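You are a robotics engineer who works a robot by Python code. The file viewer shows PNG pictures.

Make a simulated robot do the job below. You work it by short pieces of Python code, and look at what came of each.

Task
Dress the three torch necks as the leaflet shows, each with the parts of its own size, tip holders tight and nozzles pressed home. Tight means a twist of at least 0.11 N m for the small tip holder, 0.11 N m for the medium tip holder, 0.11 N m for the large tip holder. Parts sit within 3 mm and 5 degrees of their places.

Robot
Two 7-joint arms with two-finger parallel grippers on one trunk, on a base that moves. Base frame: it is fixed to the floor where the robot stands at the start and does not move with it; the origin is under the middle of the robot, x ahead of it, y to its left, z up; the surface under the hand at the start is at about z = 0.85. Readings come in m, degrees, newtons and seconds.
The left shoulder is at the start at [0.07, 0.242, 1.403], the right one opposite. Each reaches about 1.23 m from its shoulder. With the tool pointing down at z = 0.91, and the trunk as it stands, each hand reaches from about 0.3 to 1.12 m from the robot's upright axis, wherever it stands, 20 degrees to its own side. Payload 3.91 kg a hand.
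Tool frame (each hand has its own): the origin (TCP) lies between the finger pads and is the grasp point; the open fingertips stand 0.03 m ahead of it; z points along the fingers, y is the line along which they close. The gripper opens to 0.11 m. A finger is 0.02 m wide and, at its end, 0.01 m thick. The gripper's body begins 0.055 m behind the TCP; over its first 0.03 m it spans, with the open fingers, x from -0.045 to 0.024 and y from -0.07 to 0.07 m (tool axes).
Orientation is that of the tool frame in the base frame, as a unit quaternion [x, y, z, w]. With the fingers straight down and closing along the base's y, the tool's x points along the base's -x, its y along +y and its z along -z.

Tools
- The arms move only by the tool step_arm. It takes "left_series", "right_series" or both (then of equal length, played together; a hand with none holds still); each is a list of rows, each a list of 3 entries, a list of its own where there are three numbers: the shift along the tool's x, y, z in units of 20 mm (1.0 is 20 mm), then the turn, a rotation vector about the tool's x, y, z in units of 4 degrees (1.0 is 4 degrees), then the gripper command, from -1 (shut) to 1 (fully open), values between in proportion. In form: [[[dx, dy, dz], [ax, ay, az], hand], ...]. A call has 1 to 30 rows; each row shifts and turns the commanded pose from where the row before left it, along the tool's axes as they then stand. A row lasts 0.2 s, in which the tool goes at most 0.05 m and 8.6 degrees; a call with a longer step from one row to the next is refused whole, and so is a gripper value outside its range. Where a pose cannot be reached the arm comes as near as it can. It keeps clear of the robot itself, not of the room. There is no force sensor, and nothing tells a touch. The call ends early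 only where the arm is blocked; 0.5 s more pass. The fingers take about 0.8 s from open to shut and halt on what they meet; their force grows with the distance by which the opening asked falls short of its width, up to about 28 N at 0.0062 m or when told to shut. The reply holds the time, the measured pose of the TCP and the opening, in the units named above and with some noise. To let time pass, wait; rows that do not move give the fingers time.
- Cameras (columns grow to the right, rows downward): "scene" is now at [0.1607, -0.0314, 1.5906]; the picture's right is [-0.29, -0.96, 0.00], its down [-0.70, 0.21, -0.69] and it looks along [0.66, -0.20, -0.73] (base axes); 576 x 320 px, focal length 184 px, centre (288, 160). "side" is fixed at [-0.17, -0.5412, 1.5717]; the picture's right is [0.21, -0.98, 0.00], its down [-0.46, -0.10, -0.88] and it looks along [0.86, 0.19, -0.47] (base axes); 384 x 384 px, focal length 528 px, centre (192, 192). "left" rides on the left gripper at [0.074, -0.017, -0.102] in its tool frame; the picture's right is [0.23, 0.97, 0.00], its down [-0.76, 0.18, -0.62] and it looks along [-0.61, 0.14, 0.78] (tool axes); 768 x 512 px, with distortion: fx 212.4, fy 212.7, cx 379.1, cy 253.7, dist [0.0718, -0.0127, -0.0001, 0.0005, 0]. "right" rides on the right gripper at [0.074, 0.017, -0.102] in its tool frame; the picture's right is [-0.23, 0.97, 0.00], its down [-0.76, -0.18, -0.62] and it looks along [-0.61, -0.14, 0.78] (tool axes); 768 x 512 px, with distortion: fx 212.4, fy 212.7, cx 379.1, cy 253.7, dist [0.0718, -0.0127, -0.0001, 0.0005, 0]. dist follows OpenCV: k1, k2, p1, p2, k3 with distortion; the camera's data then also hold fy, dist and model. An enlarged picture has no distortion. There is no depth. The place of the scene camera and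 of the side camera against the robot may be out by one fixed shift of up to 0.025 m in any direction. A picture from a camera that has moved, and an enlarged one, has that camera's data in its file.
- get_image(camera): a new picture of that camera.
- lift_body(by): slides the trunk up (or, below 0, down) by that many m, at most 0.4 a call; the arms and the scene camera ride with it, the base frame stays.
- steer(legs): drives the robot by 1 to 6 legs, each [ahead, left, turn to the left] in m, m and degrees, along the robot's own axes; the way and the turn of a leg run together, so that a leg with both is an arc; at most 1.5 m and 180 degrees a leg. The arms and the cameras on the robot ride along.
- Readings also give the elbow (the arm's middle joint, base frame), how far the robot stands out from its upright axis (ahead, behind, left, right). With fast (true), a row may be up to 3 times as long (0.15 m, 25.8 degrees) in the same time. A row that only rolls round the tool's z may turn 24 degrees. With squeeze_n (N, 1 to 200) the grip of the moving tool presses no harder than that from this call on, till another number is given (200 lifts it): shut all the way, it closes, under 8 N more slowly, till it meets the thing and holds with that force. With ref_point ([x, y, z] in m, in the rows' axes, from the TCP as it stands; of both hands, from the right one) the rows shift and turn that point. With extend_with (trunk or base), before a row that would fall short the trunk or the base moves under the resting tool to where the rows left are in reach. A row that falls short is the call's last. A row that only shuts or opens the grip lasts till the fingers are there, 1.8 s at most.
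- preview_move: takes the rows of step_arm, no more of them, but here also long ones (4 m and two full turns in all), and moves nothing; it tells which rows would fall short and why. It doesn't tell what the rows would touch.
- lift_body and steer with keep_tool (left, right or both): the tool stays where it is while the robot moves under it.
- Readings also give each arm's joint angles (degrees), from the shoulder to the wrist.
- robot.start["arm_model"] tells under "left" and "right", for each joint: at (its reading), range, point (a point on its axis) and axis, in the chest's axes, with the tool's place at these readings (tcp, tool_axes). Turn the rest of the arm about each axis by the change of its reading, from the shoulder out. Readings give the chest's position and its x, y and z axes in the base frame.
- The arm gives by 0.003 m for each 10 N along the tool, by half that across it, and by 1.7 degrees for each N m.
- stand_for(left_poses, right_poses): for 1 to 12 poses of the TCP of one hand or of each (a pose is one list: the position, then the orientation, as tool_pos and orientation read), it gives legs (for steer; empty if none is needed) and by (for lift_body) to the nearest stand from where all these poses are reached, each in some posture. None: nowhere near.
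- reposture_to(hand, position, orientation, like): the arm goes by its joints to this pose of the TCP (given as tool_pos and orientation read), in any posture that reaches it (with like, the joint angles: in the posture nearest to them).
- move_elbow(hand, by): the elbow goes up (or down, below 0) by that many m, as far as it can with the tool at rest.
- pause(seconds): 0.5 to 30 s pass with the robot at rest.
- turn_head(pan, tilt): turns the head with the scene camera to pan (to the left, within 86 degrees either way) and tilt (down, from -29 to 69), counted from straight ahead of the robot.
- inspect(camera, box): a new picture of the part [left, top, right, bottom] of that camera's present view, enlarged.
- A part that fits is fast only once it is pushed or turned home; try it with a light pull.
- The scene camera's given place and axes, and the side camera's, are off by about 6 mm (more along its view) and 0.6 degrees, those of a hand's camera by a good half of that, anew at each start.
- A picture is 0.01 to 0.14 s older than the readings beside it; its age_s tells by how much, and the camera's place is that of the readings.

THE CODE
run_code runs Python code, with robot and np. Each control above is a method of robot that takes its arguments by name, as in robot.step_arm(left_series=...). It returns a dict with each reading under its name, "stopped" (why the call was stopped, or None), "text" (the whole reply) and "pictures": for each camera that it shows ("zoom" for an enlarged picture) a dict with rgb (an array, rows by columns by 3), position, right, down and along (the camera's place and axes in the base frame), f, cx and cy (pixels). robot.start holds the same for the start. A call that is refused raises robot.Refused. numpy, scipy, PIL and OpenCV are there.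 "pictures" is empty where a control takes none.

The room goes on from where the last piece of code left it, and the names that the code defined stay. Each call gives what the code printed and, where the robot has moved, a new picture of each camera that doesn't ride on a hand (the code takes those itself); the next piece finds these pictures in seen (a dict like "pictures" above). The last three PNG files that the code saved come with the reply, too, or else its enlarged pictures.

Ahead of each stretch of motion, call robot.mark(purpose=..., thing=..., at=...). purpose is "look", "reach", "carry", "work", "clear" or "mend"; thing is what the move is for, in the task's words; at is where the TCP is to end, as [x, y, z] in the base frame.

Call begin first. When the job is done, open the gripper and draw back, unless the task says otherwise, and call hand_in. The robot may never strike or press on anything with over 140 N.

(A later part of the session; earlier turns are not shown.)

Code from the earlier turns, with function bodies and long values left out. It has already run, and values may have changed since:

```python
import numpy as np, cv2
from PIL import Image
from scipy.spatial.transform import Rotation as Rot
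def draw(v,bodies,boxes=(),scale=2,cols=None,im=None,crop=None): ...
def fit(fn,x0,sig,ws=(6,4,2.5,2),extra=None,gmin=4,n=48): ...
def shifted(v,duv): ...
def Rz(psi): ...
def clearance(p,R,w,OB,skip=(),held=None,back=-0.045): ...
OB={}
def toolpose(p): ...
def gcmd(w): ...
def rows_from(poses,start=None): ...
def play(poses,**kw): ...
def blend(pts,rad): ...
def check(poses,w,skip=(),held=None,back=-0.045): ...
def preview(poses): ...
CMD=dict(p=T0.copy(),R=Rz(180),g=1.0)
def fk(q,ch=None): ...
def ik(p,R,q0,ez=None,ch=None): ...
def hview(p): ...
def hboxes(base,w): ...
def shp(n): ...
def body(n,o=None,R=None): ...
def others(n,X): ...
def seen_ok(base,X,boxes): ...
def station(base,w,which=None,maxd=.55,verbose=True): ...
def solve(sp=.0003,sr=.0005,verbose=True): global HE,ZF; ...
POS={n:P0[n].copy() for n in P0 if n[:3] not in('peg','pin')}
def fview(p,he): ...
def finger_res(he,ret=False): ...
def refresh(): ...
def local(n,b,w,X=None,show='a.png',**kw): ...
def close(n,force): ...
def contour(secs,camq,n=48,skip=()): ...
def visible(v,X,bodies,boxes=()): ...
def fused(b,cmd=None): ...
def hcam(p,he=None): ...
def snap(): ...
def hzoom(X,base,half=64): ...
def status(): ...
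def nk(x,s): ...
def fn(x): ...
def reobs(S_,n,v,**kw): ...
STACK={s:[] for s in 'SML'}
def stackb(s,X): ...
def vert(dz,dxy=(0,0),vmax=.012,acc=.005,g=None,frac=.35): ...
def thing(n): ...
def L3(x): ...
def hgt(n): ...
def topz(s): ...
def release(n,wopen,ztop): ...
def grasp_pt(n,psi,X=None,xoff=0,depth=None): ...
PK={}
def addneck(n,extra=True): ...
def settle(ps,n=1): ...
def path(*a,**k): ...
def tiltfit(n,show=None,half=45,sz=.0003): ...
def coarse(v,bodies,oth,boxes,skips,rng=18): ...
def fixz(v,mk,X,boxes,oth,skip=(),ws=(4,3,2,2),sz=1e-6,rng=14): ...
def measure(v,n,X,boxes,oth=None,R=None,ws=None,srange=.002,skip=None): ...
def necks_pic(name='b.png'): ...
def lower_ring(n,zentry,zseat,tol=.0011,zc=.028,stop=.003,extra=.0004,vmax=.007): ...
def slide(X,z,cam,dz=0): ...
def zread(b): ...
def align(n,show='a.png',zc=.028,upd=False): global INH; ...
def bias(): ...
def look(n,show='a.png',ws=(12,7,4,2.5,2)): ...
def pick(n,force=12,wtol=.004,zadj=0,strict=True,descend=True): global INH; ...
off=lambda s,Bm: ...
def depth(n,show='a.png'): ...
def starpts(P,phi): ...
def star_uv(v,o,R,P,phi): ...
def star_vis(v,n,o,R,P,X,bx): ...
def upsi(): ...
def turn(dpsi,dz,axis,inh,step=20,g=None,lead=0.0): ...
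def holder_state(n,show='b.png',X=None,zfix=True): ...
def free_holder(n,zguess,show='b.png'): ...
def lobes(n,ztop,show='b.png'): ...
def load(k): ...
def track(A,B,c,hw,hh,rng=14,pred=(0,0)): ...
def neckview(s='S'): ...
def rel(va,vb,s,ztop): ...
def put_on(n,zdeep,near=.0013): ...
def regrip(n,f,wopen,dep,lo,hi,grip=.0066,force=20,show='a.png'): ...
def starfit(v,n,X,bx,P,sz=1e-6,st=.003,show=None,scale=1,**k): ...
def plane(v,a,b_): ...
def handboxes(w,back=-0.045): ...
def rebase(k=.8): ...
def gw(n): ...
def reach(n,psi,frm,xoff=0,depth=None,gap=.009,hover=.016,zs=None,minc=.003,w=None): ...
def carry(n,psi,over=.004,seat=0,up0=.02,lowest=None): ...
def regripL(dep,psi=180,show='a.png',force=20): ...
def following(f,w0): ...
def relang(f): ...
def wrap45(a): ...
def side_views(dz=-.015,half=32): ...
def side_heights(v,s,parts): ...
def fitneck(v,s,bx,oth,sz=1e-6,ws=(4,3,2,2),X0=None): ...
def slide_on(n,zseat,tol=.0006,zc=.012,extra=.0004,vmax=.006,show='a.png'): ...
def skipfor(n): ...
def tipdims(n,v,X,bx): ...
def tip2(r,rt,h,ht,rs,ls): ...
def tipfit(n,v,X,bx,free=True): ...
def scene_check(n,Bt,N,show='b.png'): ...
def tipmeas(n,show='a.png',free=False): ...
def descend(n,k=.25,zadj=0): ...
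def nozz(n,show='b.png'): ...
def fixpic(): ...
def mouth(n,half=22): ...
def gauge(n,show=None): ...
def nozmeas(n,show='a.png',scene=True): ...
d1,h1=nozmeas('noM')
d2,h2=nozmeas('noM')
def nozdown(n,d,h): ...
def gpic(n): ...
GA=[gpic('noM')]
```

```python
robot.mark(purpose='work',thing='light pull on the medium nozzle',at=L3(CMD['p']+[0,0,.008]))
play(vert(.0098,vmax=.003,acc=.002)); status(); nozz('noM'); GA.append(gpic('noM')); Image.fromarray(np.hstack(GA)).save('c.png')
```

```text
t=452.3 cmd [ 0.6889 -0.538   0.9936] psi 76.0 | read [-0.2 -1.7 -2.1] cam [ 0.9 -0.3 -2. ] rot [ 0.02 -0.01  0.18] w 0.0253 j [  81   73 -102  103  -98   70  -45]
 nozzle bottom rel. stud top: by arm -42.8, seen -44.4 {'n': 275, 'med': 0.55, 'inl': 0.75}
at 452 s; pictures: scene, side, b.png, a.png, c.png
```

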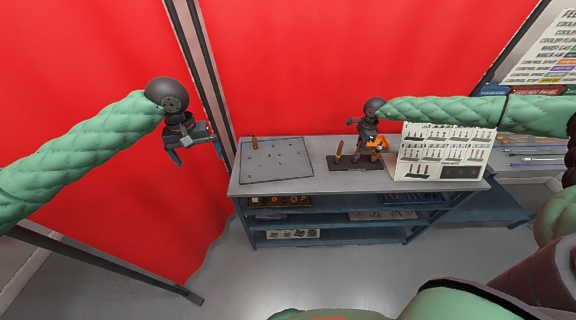

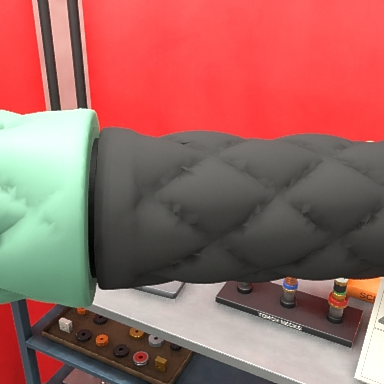

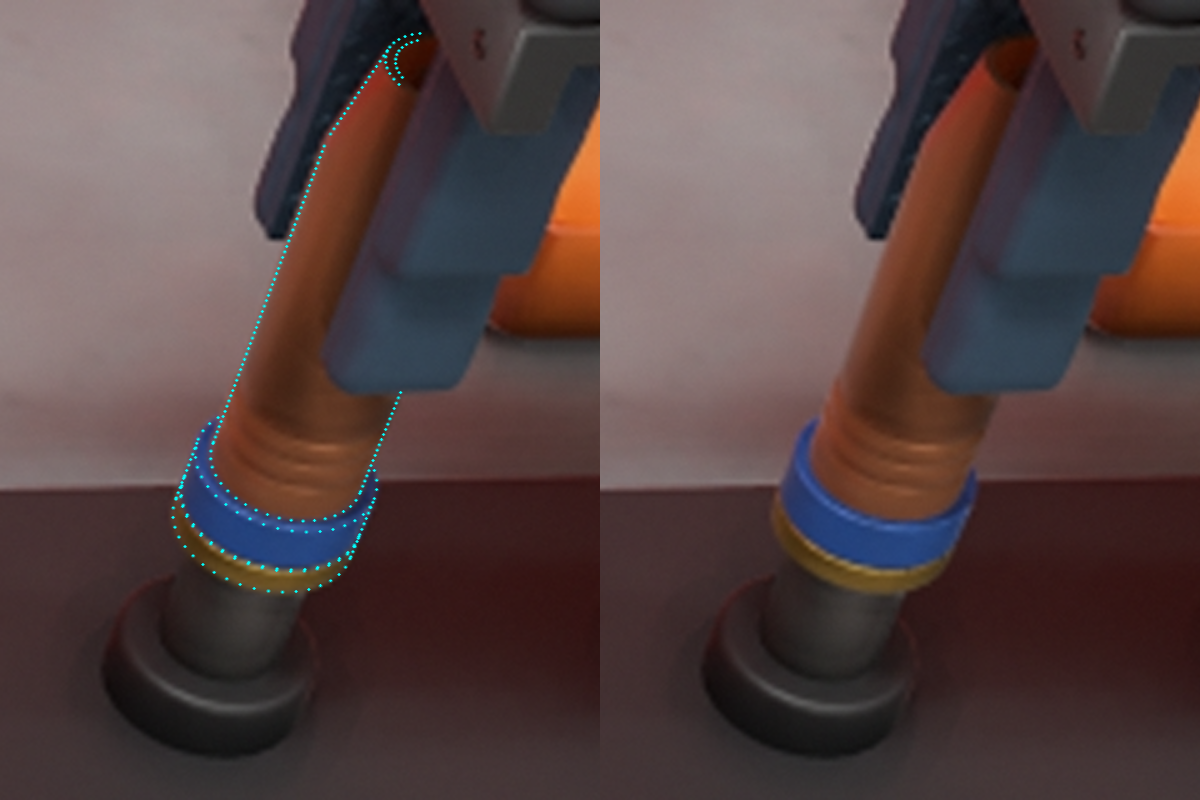

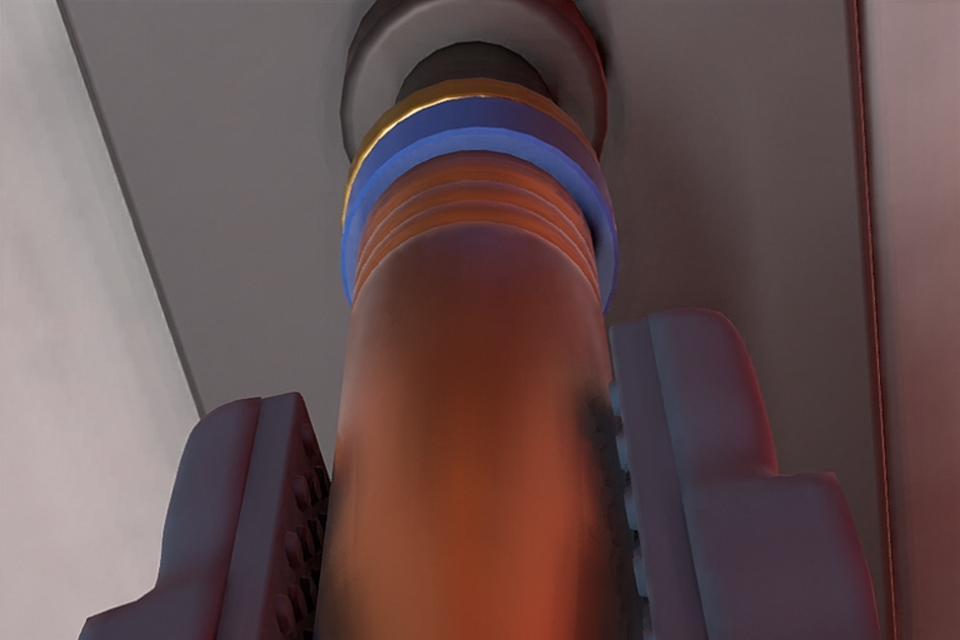

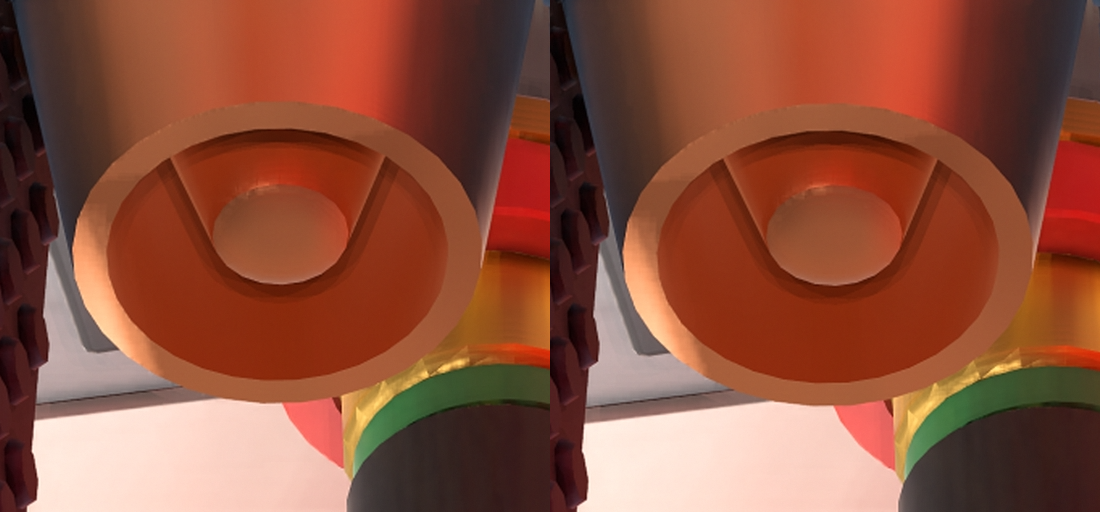

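```python
release('noM',gw('noM')+.012,POS['nM'][2]+.044)
reach('noL',76,'M',gap=.012); necks_pic('b.png')
```

```text
reach noL rows 20 zs 1.058 0.012 clear (np.float64(0.0164), 'noM', 2, 0) (np.float64(0.0057), 'noM', 2, 2) at grasp (np.float64(0.0303), 'wall', 0) every row is in reach
t=458.2 cmd [ 0.9565 -0.0629  0.9897] psi 76.0 | read [-0.7 -2.1  0.9] cam [-0.7 -1.8  0.1] rot [-0.05  0.09  0.15] w 0.0413 j [ 80  20 -97  65 -95  76 -30]
  noL seen-POS [ 0.18  0.95 -0.94] free z -1.63 in tool [ 1.03  0.02 46.94] {'n': 260, 'med': 0.3, 'inl': 0.79}
at 458 s; pictures: scene, side, a.png, b.png
```

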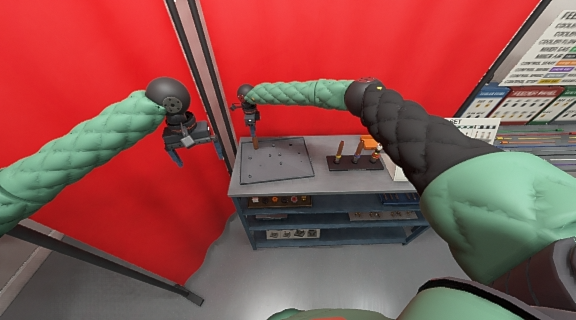

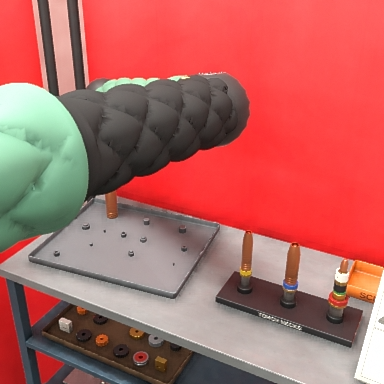

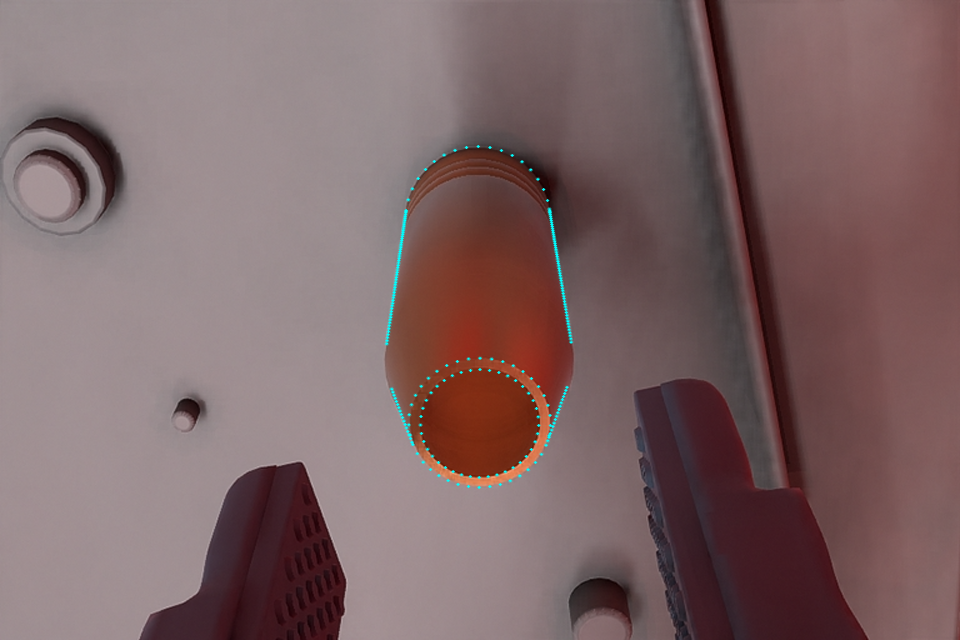

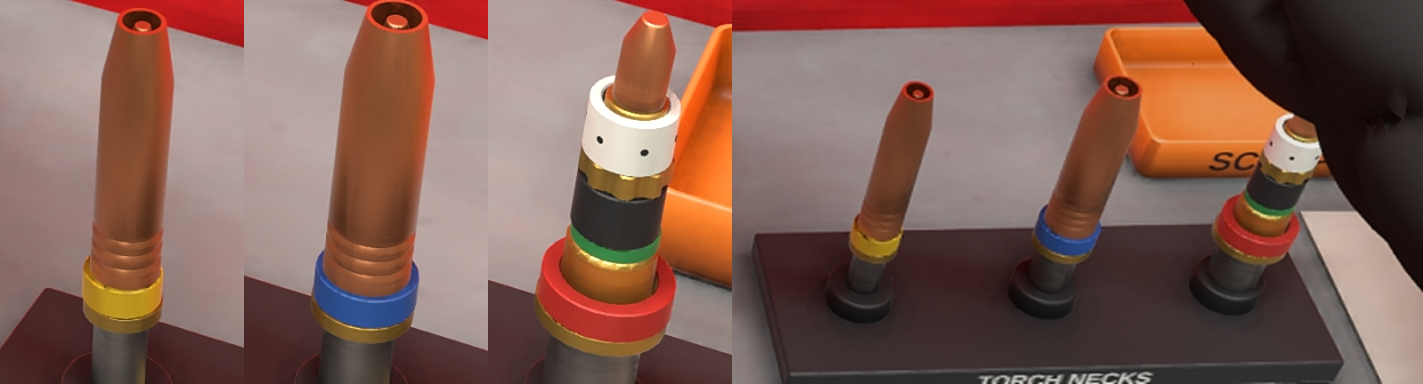

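```python
e=descend('noL',k=0)
if abs(e[1])<.0013 and abs(e[0])<.0025 and PK['ok']:
    pick('noL',force=15,descend=False) if False else None
    INH=e.copy(); INH[1]=0; r=close('noL',15); print(INH)
```

```text
t=460.0 cmd [ 0.9567 -0.0619  0.9228] psi 76.0 | read [-1.5 -0.3 -1.1] cam [ 0.3 -0.5 -0.6] rot [0.04 0.06 0.17] w 0.0413 j [ 76  18 -98  60 -96  73 -32]
  noL seen-POS [ 0.38 -0.49 -0.14] free z -1.03 in tool [ -0.37   0.46 -20.8 ] {'n': 258, 'med': 0.33, 'inl': 0.74}
closed: w 0.03 expected 0.0294 t 461.2
[-0.0004  0.     -0.0208]
at 461 s; pictures: scene, side, a.png
```

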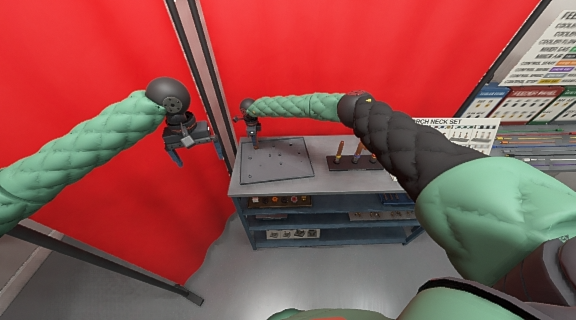

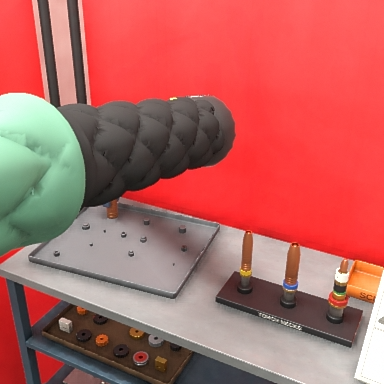

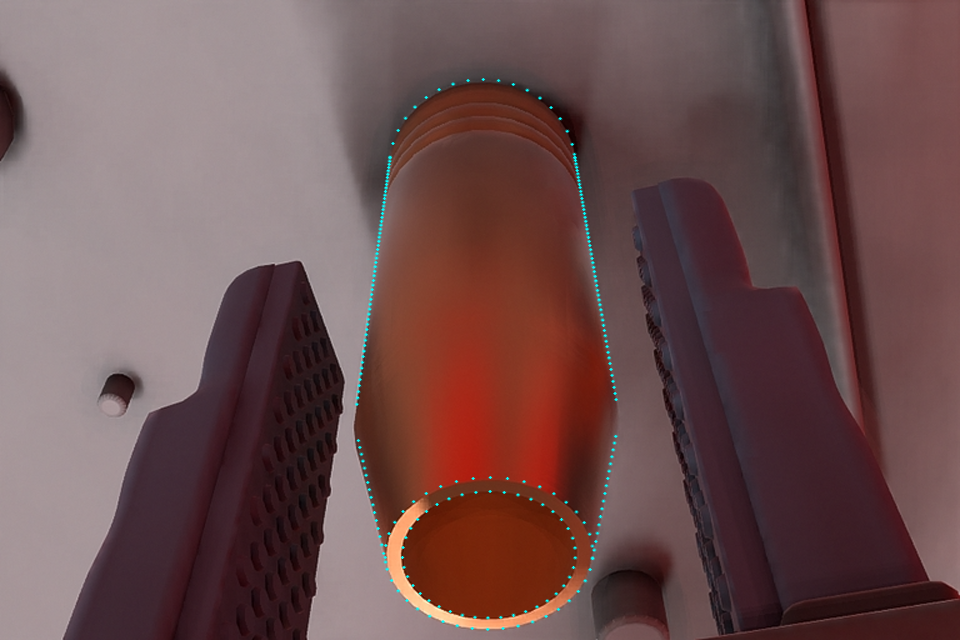

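```python
print(clearance(np.r_[POS['nL'][:2],.980],Rz(76),.042,OB,skip=['nL']+STACK['L']))
carry('noL',76,over=.004,seat=POS['nL'][2]-.044,up0=.04); d1,h1=nozmeas('noL')
```

```text
(np.float64(0.0231), 'leaf', 7)
carry noL rows 22 zs 1.093 (np.float64(0.0158), 'noM', 8, 13) (np.float64(0.004), 'tiL', 8, 17) every row is in reach
t=466.7 cmd [ 0.6646 -0.6301  1.0786] psi 76.0 | read [ 1.   0.4 -0.1] cam [ 1.6  0.1 -0.5] rot [0.01 0.22 0.22] w 0.03 j [ 82  81 -95 102 -94  78 -55]
 part in tool [ -0.15   0.28 -20.8 ] free [ -0.08   0.31 -20.89] {'n': 110, 'med': 0.35, 'inl': 0.85} 
 neck-POS [-1.53 -0.11  0.53] free z 0.73 read 0.3 {'n': 126, 'med': 0.56, 'inl': 0.7}
 OFFSET [-1.94 -0.25] (tool) [-0.71 -1.82] bottom over stud top 45.2
 tilt about tool x,y [ 0.3 -0.7] top shift [-0.2  -0.03  0.14] bottom shift [-1.21 -0.57  0.13] {'n': 164, 'med': 0.21, 'inl': 0.84}
 hand: neck-mouth [-1.1   0.79] tool [ 0.51 -1.26] height 45.0
 scene: part is 1.29 mm along [-0.77 -0.63] from the hand-camera estimate; dz -0.71 {'n': 265, 'med': 0.59, 'inl': 0.72} {'n': 69, 'med': 0.24, 'inl': 0.9}
 BOTH [-0.76  1.79]
at 467 s; pictures: scene, side, a.png, b.png
```

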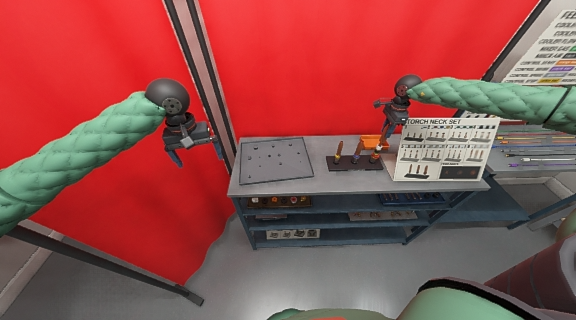

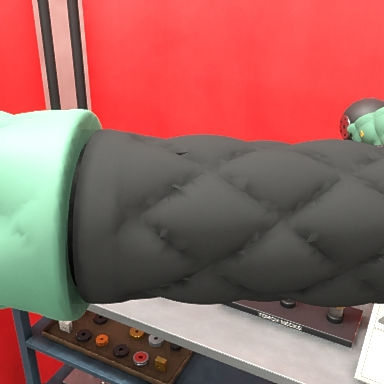

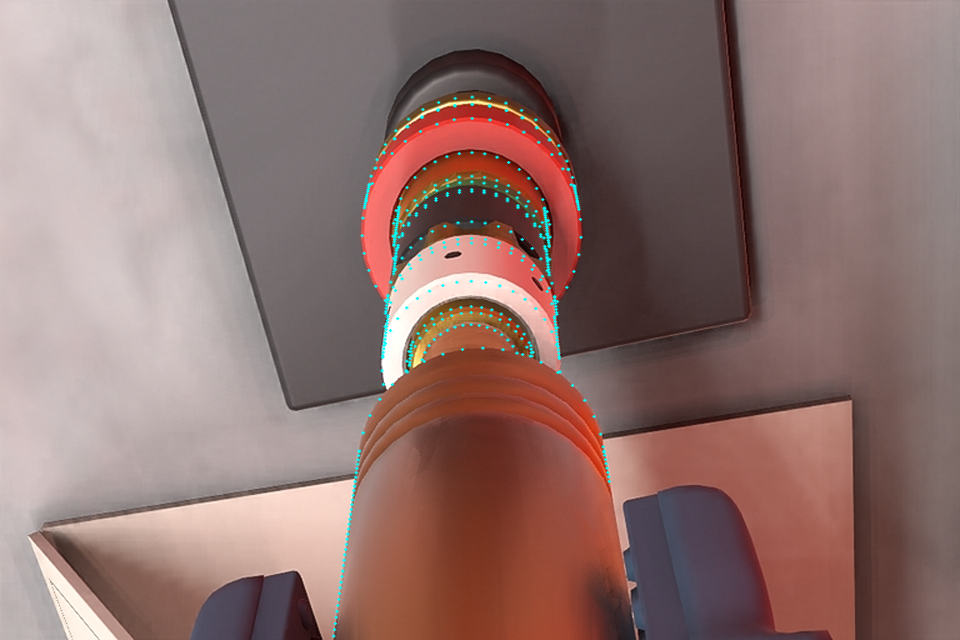

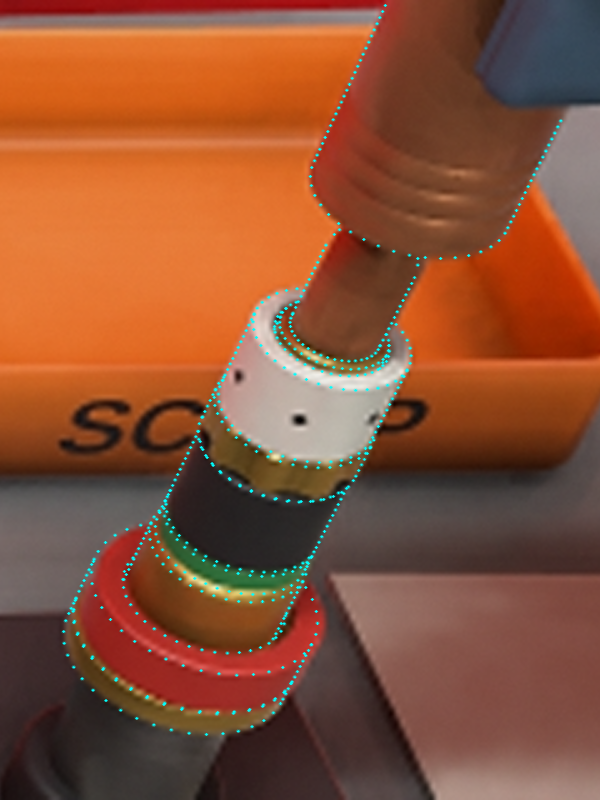

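```python
play(vert(.0183-h1,(-.0007,.0014),vmax=.010,acc=.005,frac=.3)); status(); d2,h2=nozmeas('noL')
```

```text
t=468.3 cmd [ 0.6639 -0.6287  1.0519] psi 76.0 | read [ 1.5 -0.5 -0.6] cam [ 2.4 -0.9  0.4] rot [0.05 0.2  0.23] w 0.03 j [  86   80 -101  102  -94   75  -55]
 part in tool [ -0.15   0.29 -20.8 ] free [ -0.01   0.35 -20.99] {'n': 107, 'med': 0.42, 'inl': 0.79} 
 neck-POS [-1.93  0.26  0.74] free z 1.19 read 0.09 {'n': 99, 'med': 0.41, 'inl': 0.75}
 OFFSET [-1.64 -1.26] (tool) [-1.62 -1.3 ] bottom over stud top 18.2
 tilt about tool x,y [ 0.3 -0.6] top shift [-0.15 -0.04  0.1 ] bottom shift [-1.11 -0.52  0.09] {'n': 159, 'med': 0.27, 'inl': 0.84}
 hand: neck-mouth [-0.87 -0.31] tool [-0.5  -0.77] height 18.1
 scene: part is 1.18 mm along [-0.77 -0.63] from the hand-camera estimate; dz -0.23 {'n': 172, 'med': 0.6, 'inl': 0.69} {'n': 91, 'med': 0.41, 'inl': 0.75}
 BOTH [-0.56  0.6 ]
at 468 s; pictures: scene, side, a.png, b.png
```

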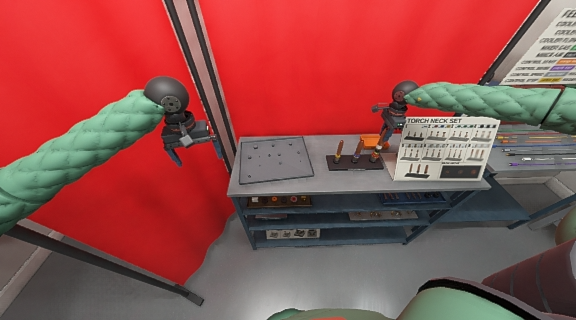

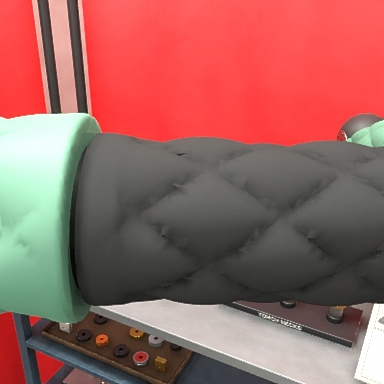

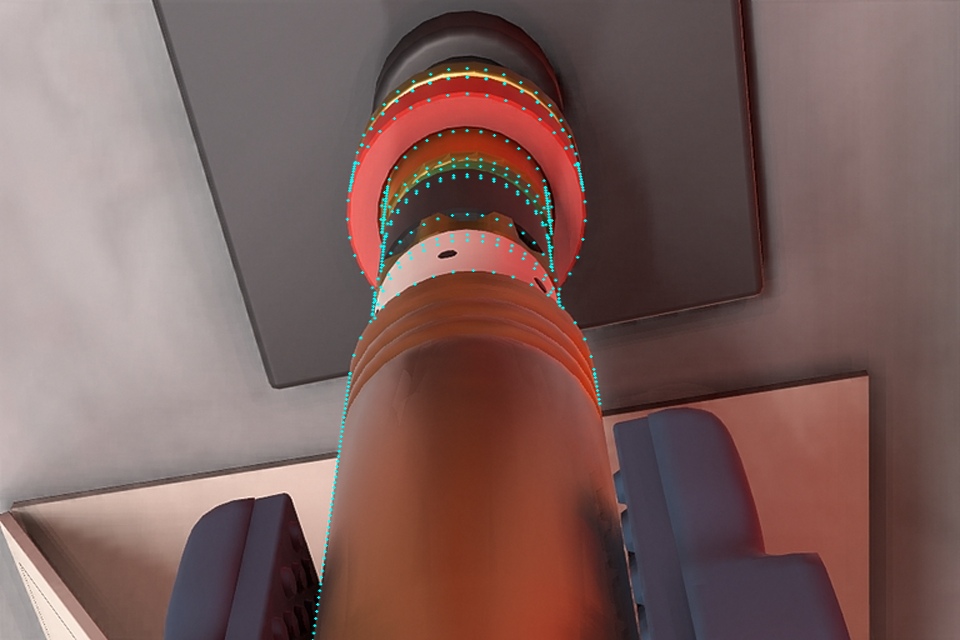

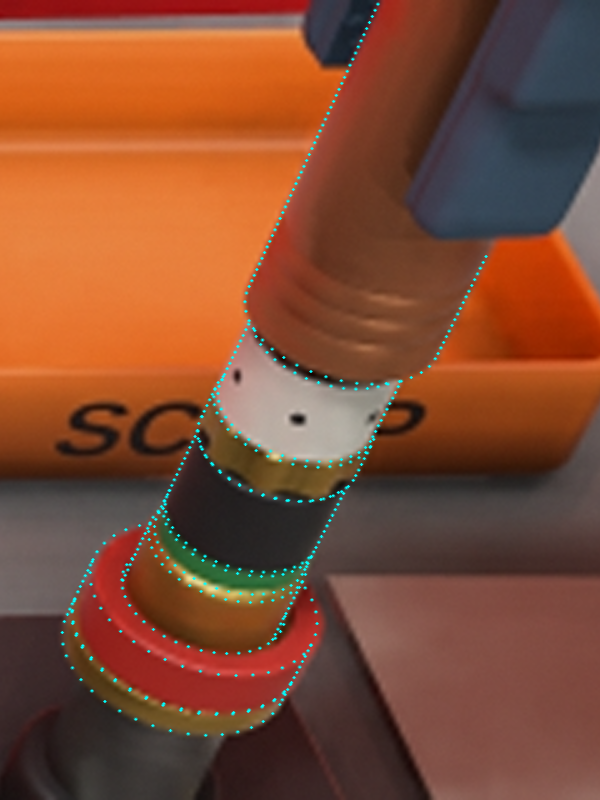

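```python
nozdown('noL',np.array([-.0004,.0005]),h2)
```

```text
t=469.7 cmd [ 0.6635 -0.6282  1.0429] psi 76.0 | read [ 1.8 -1.6 -0.4] cam [ 2.3 -1.3  1. ] rot [-0.03  0.21  0.18] w 0.03 j [  85   80 -101  101  -94   74  -54]
give 0.3
t=471.8 cmd [ 0.6635 -0.6282  1.0047] psi 76.0 | read [ 0.5 -0.8  1. ] cam [ 0.6 -1.   0.3] rot [-0.06  0.19  0.21] w 0.03 j [  82   79 -102  100  -95   70  -54]
give 0.6
 nozzle bottom rel. stud top: by arm -27.5, seen -29.6 {'n': 307, 'med': 0.55, 'inl': 0.69}
at 472 s; pictures: scene, side, b.png, a.png
```

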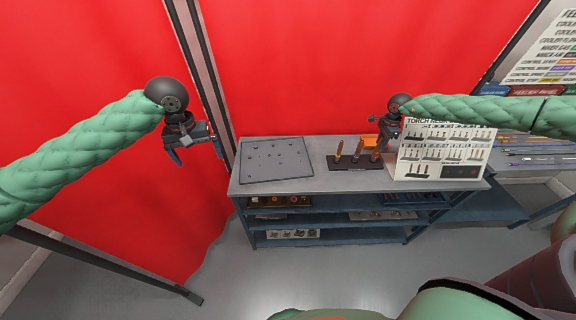

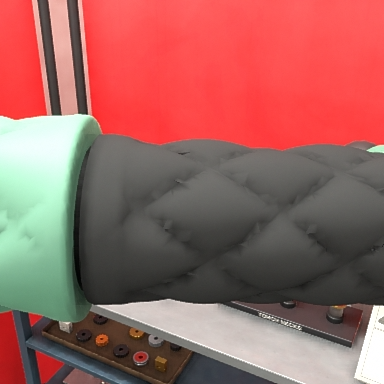

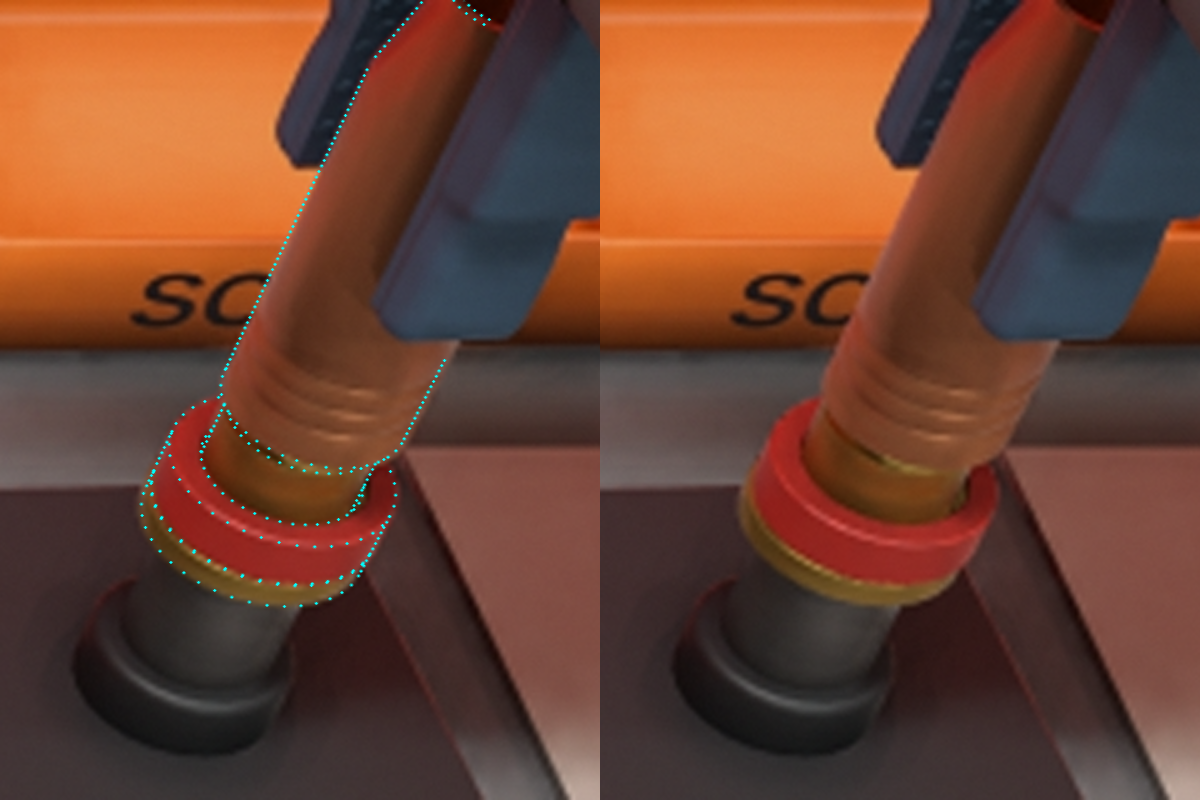

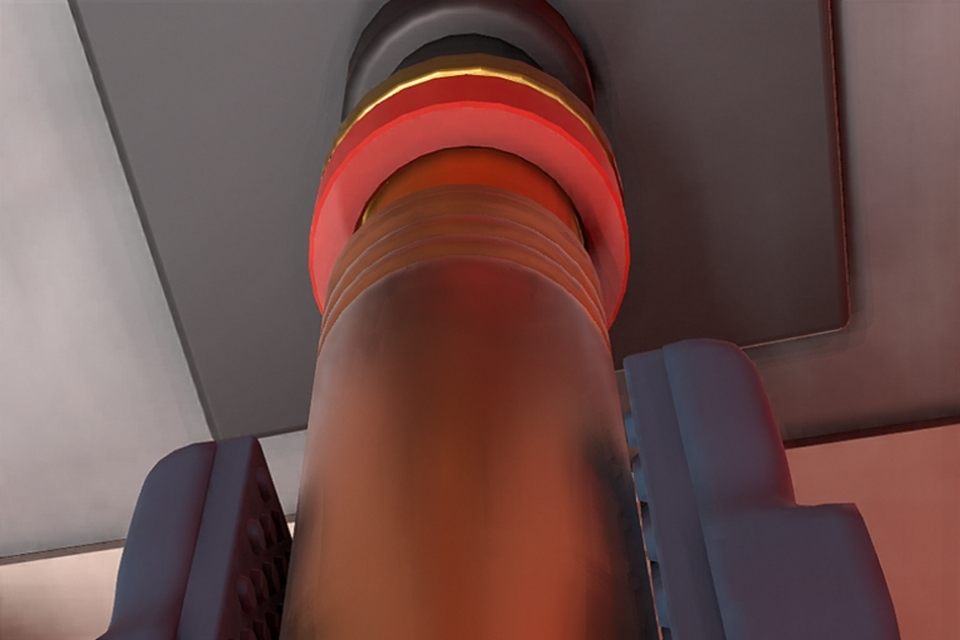

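```python
robot.mark(purpose='work',thing='press the large nozzle home',at=L3(CMD['p']+[0,0,-.015]))
play(vert(-.0147-.0075,vmax=.003,acc=.002),squeeze_n=200); status(); nozz('noL'); GA=[gpic('noL')]; Image.fromarray(GA[0]).save('c.png')
```

```text
t=473.8 cmd [ 0.6635 -0.6282  0.9825] psi 76.0 | read [ 0.7 -0.3  7.3] cam [ 1.  -0.1  7.8] rot [-0.02  0.05  0.17] w 0.0299 j [  81   78 -102   99  -96   69  -54]
 nozzle bottom rel. stud top: by arm -42.8, seen -44.1 {'n': 262, 'med': 0.57, 'inl': 0.66}
at 474 s; pictures: scene, side, b.png, a.png, c.png
```

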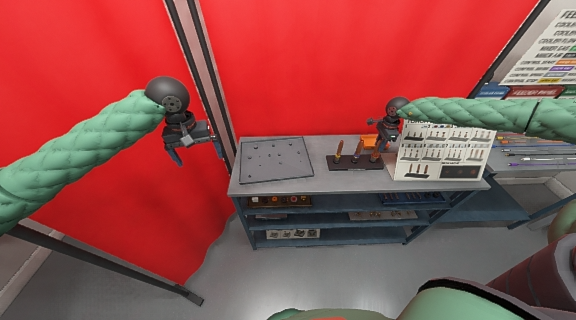

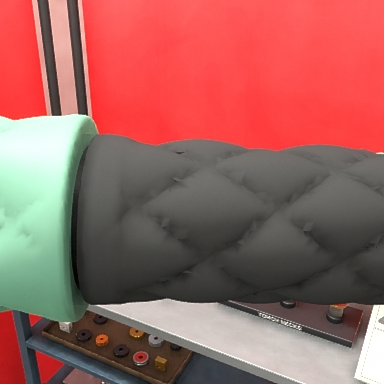

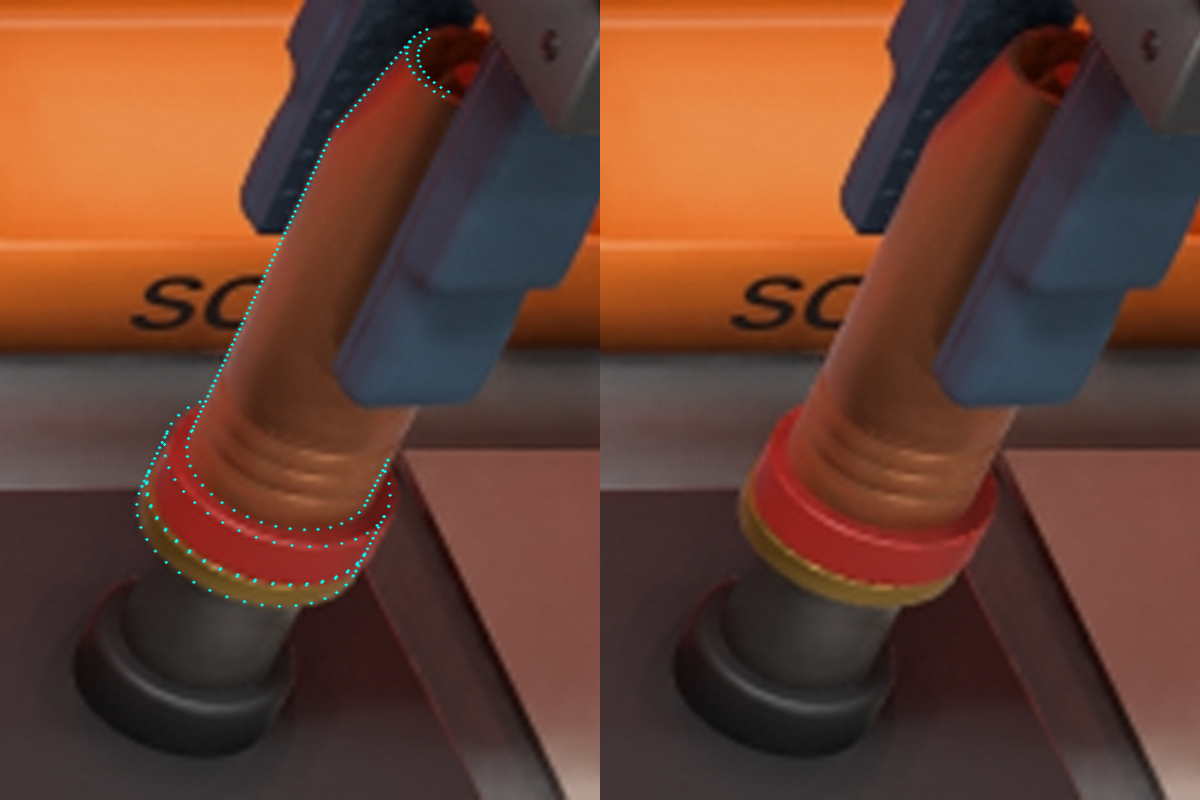

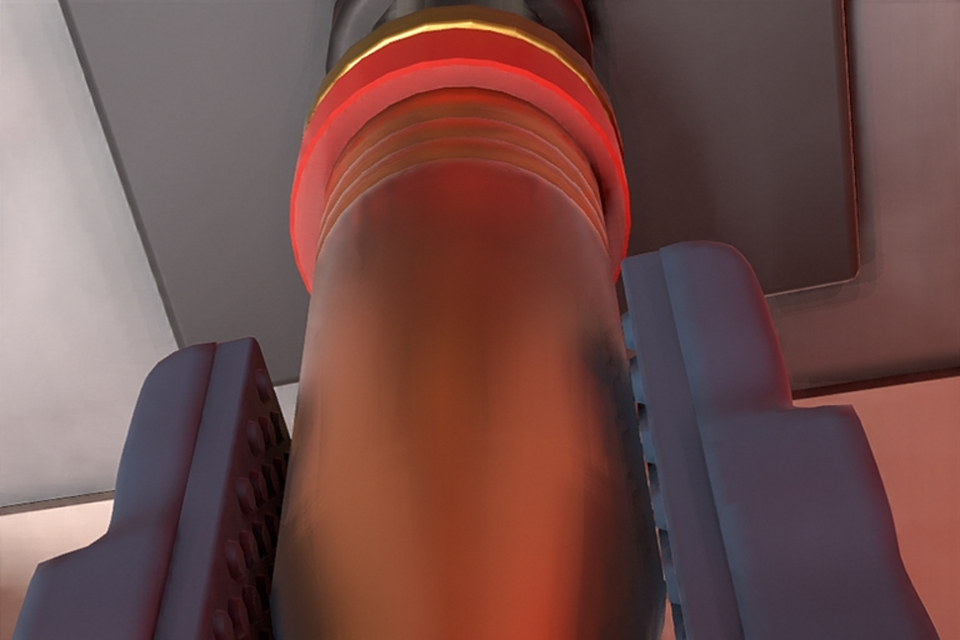

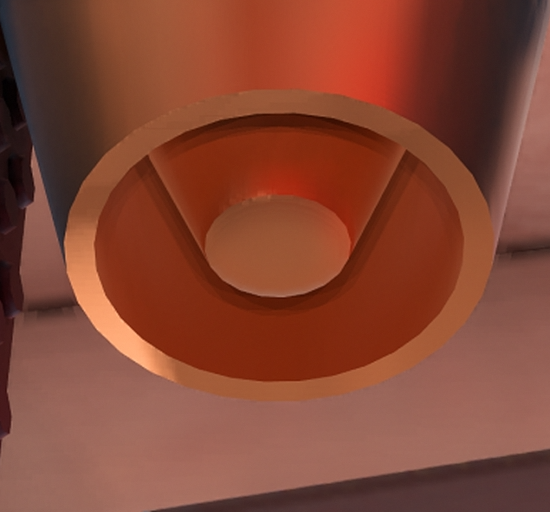

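```python
robot.mark(purpose='work',thing='light pull on the large nozzle',at=L3(CMD['p']+[0,0,.0076]))
play(vert(.0096,vmax=.003,acc=.002)); status(); nozz('noL'); GA.append(gpic('noL')); Image.fromarray(np.hstack(GA)).save('c.png')
```

```text
t=475.1 cmd [ 0.6635 -0.6282  0.9921] psi 76.0 | read [ 0.7 -0.3 -2.4] cam [ 1.  -0.2 -1.8] rot [0.02 0.06 0.17] w 0.0299 j [  81   79 -102  100  -96   69  -54]
 nozzle bottom rel. stud top: by arm -42.9, seen -44.1 {'n': 286, 'med': 0.55, 'inl': 0.68}
at 475 s; pictures: scene, side, b.png, a.png, c.png
```

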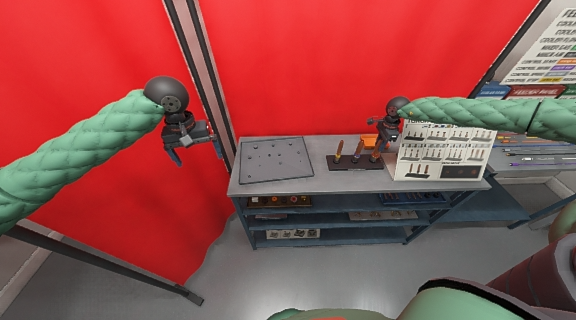

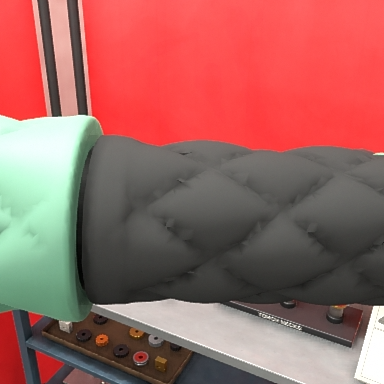

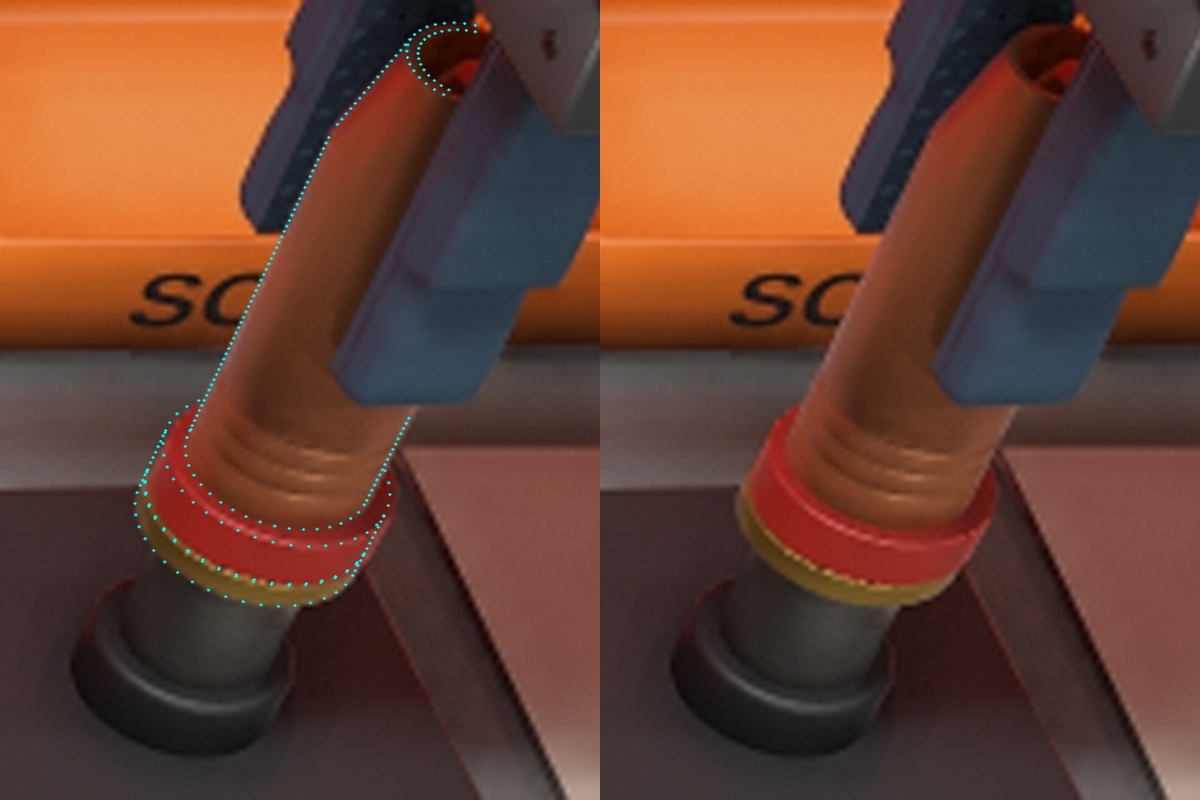

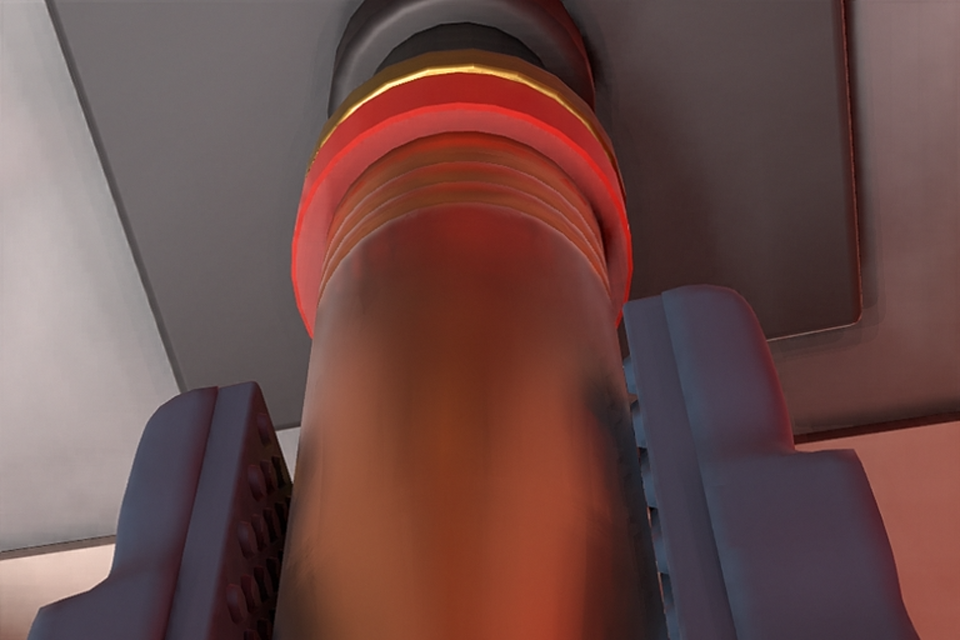

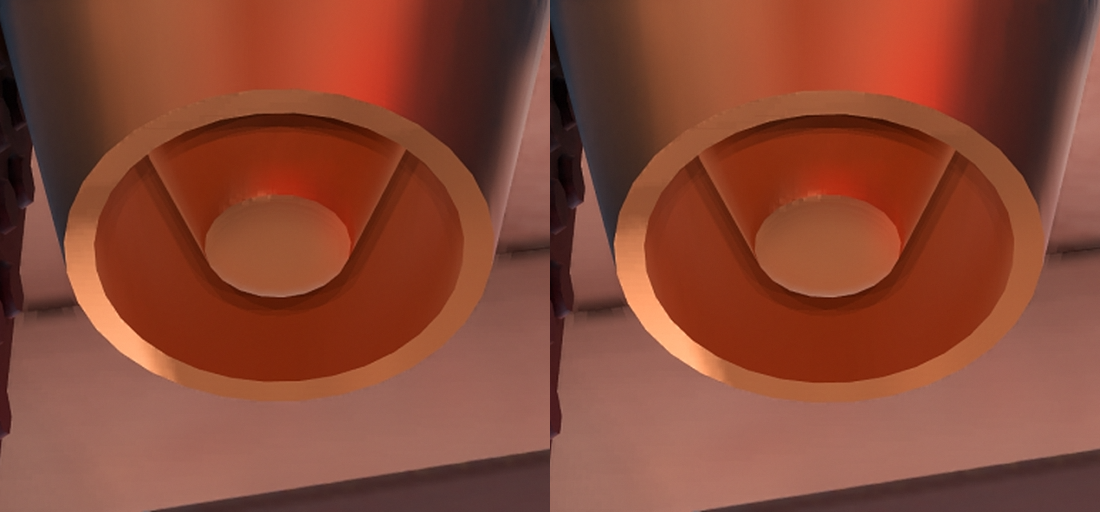

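```python
end=np.array([.72,-.30,1.17])
release('noL',gw('noL')+.012,POS['nL'][2]+.044); robot.mark(purpose='clear',thing='the dressed torch necks',at=L3(end))
p0=CMD['p'].copy(); P=np.array([p0,p0+[0,0,.06],p0+[0,0,.10],[p0[0]+.005,p0[1]+.05,1.16],[.70,-.42,1.17],end])
from scipy.interpolate import BSpline
kn=np.r_[[0]*4,1/3,2/3,[1]*4]; u=np.linspace(0,1,600); C=BSpline(kn,P,3)(u); C[:,:2]=np.where((C[:,2]<p0[2]+.062)[:,None],p0[:2],C[:,:2])
S_=np.r_[0,np.cumsum(np.linalg.norm(np.diff(C,axis=0),axis=1))]; N_=17; t=np.arange(1,N_+1)/N_; sk=S_[-1]*(t*t*(3-2*t))
g0=CMD['g']; ps=[]
for s_ in sk:
    q=np.array([np.interp(s_,S_,C[:,i]) for i in range(3)]); ps.append((q,CMD['R'],float(g0+(1-g0)*np.clip((s_-.09)/.15,0,1))))
print(np.round(np.linalg.norm(np.diff([p0]+[q[0] for q in ps],axis=0),axis=1),3)); c=check(ps,None); pv=preview(ps); print(c,pv)
assert c[0]>.003 and 'every row' in pv
play(ps); status(); necks_pic('b.png')
```

```text
[0.005 0.013 0.02  0.026 0.031 0.035 0.037 0.039 0.04  0.039 0.038 0.035 0.031 0.026 0.02  0.013 0.005]
(np.float64(0.0045), 'noL', 0, 0) every row is in reach
t=480.1 cmd [ 0.72 -0.3   1.17] psi 76.0 | read [ 1.7 -0.4  1.5] cam [2.4 0.1 0.5] rot [0.04 0.06 0.19] w 0.11 j [ 91  58 -95 112 -92  86 -22]
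at 480 s; pictures: scene, side, b.png
```

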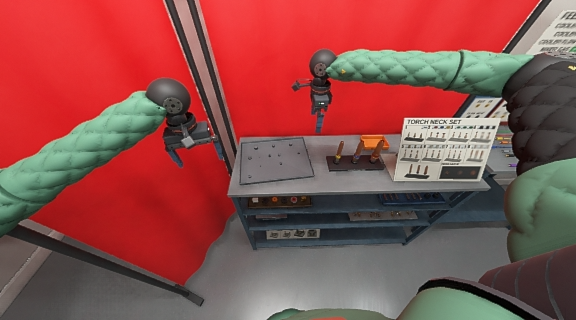

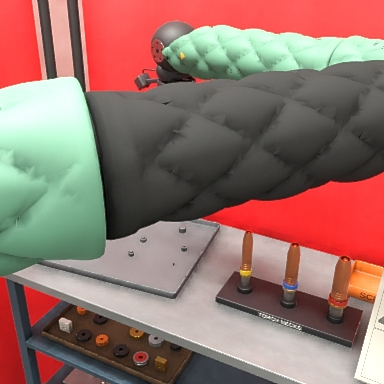

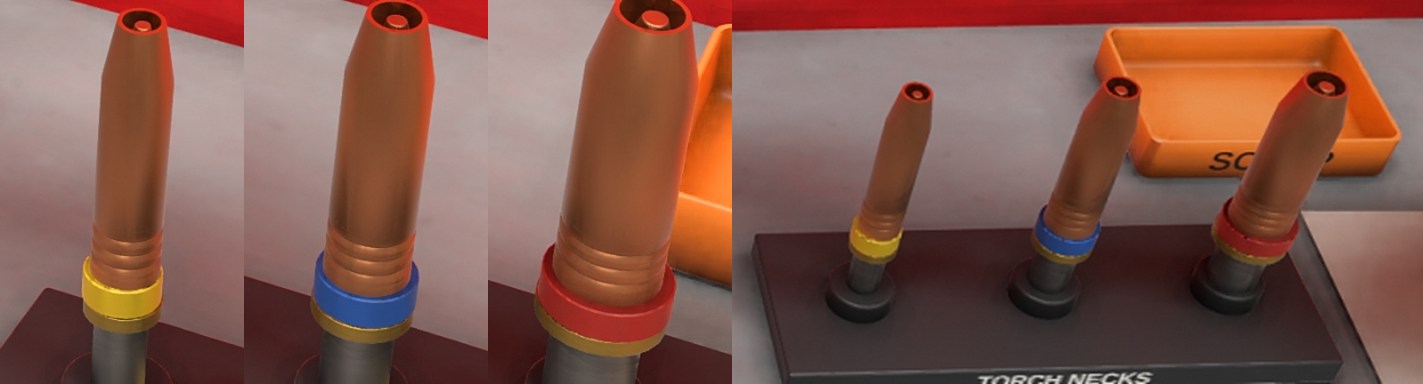

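```python
V=side_views(dz=-.003,half=38); ims=[]
for s in 'SML':
    v=V[s]; n='no'+s; X=POS['n'+s]; nb=body('n'+s,X); col=body('col'+s,np.r_[X[:2],POS['col'+s][2]]); nz=body(n,np.r_[X[:2],POS[n][2]])
    dX=coarse(v,[col,nz],[nb,col,nz],[],[(),()],12); sh=v.proj(X+dX)[0]-v.proj(X)[0]
    h=(v.t-X)[:2]; h=np.r_[h/np.linalg.norm(h),0]
    def fn(x):
        vv=shifted(v,x[:2]); Rm=Rot.from_rotvec(h*x[3]).as_matrix(); bot=np.r_[X[:2],POS[n][2]-hgt(n)+x[2]]; B=(shp(n),bot+Rm@[0,0,hgt(n)],Rm)
        return [(vv,nb,[col,B],[],()),(vv,col,[nb,B],[],()),(vv,B,[nb,col],[],())]
    x,info=fit(fn,np.r_[sh,0,0],[2,2,.002,.05],ws=(5,3,2,2)); L=fn(x)
    print(s,'nozzle foot above collar top %.1f mm'%((POS[n][2]-hgt(n)+x[2]-POS['col'+s][2])*1e3),'tilt %.1f'%np.degrees(x[3]),info)
    ims.append(draw(L[0][0],[col,L[2][1]],scale=2)[:,190:580])
Image.fromarray(np.hstack(ims)).save('a.png')
p=robot.inspect(camera='scene',box=[225,105,505,205])['pictures']['zoom']; Image.fromarray(p['rgb']).resize((p['rgb'].shape[1]*2,p['rgb'].shape[0]*2),Image.LANCZOS).save('b.png')
p=robot.inspect(camera='scene',box=[390,155,490,186])['pictures']['zoom']; Image.fromarray(p['rgb']).resize((p['rgb'].shape[1]*2,p['rgb'].shape[0]*2),Image.LANCZOS).save('c.png')
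```

```text
S nozzle foot above collar top 0.1 mm tilt -0.0 {'n': 393, 'med': 0.37, 'inl': 0.88}
M nozzle foot above collar top 0.2 mm tilt 0.2 {'n': 396, 'med': 0.31, 'inl': 0.92}
L nozzle foot above collar top 0.4 mm tilt 0.4 {'n': 394, 'med': 0.5, 'inl': 0.84}
at 480 s; pictures: a.png, b.png, c.png
```

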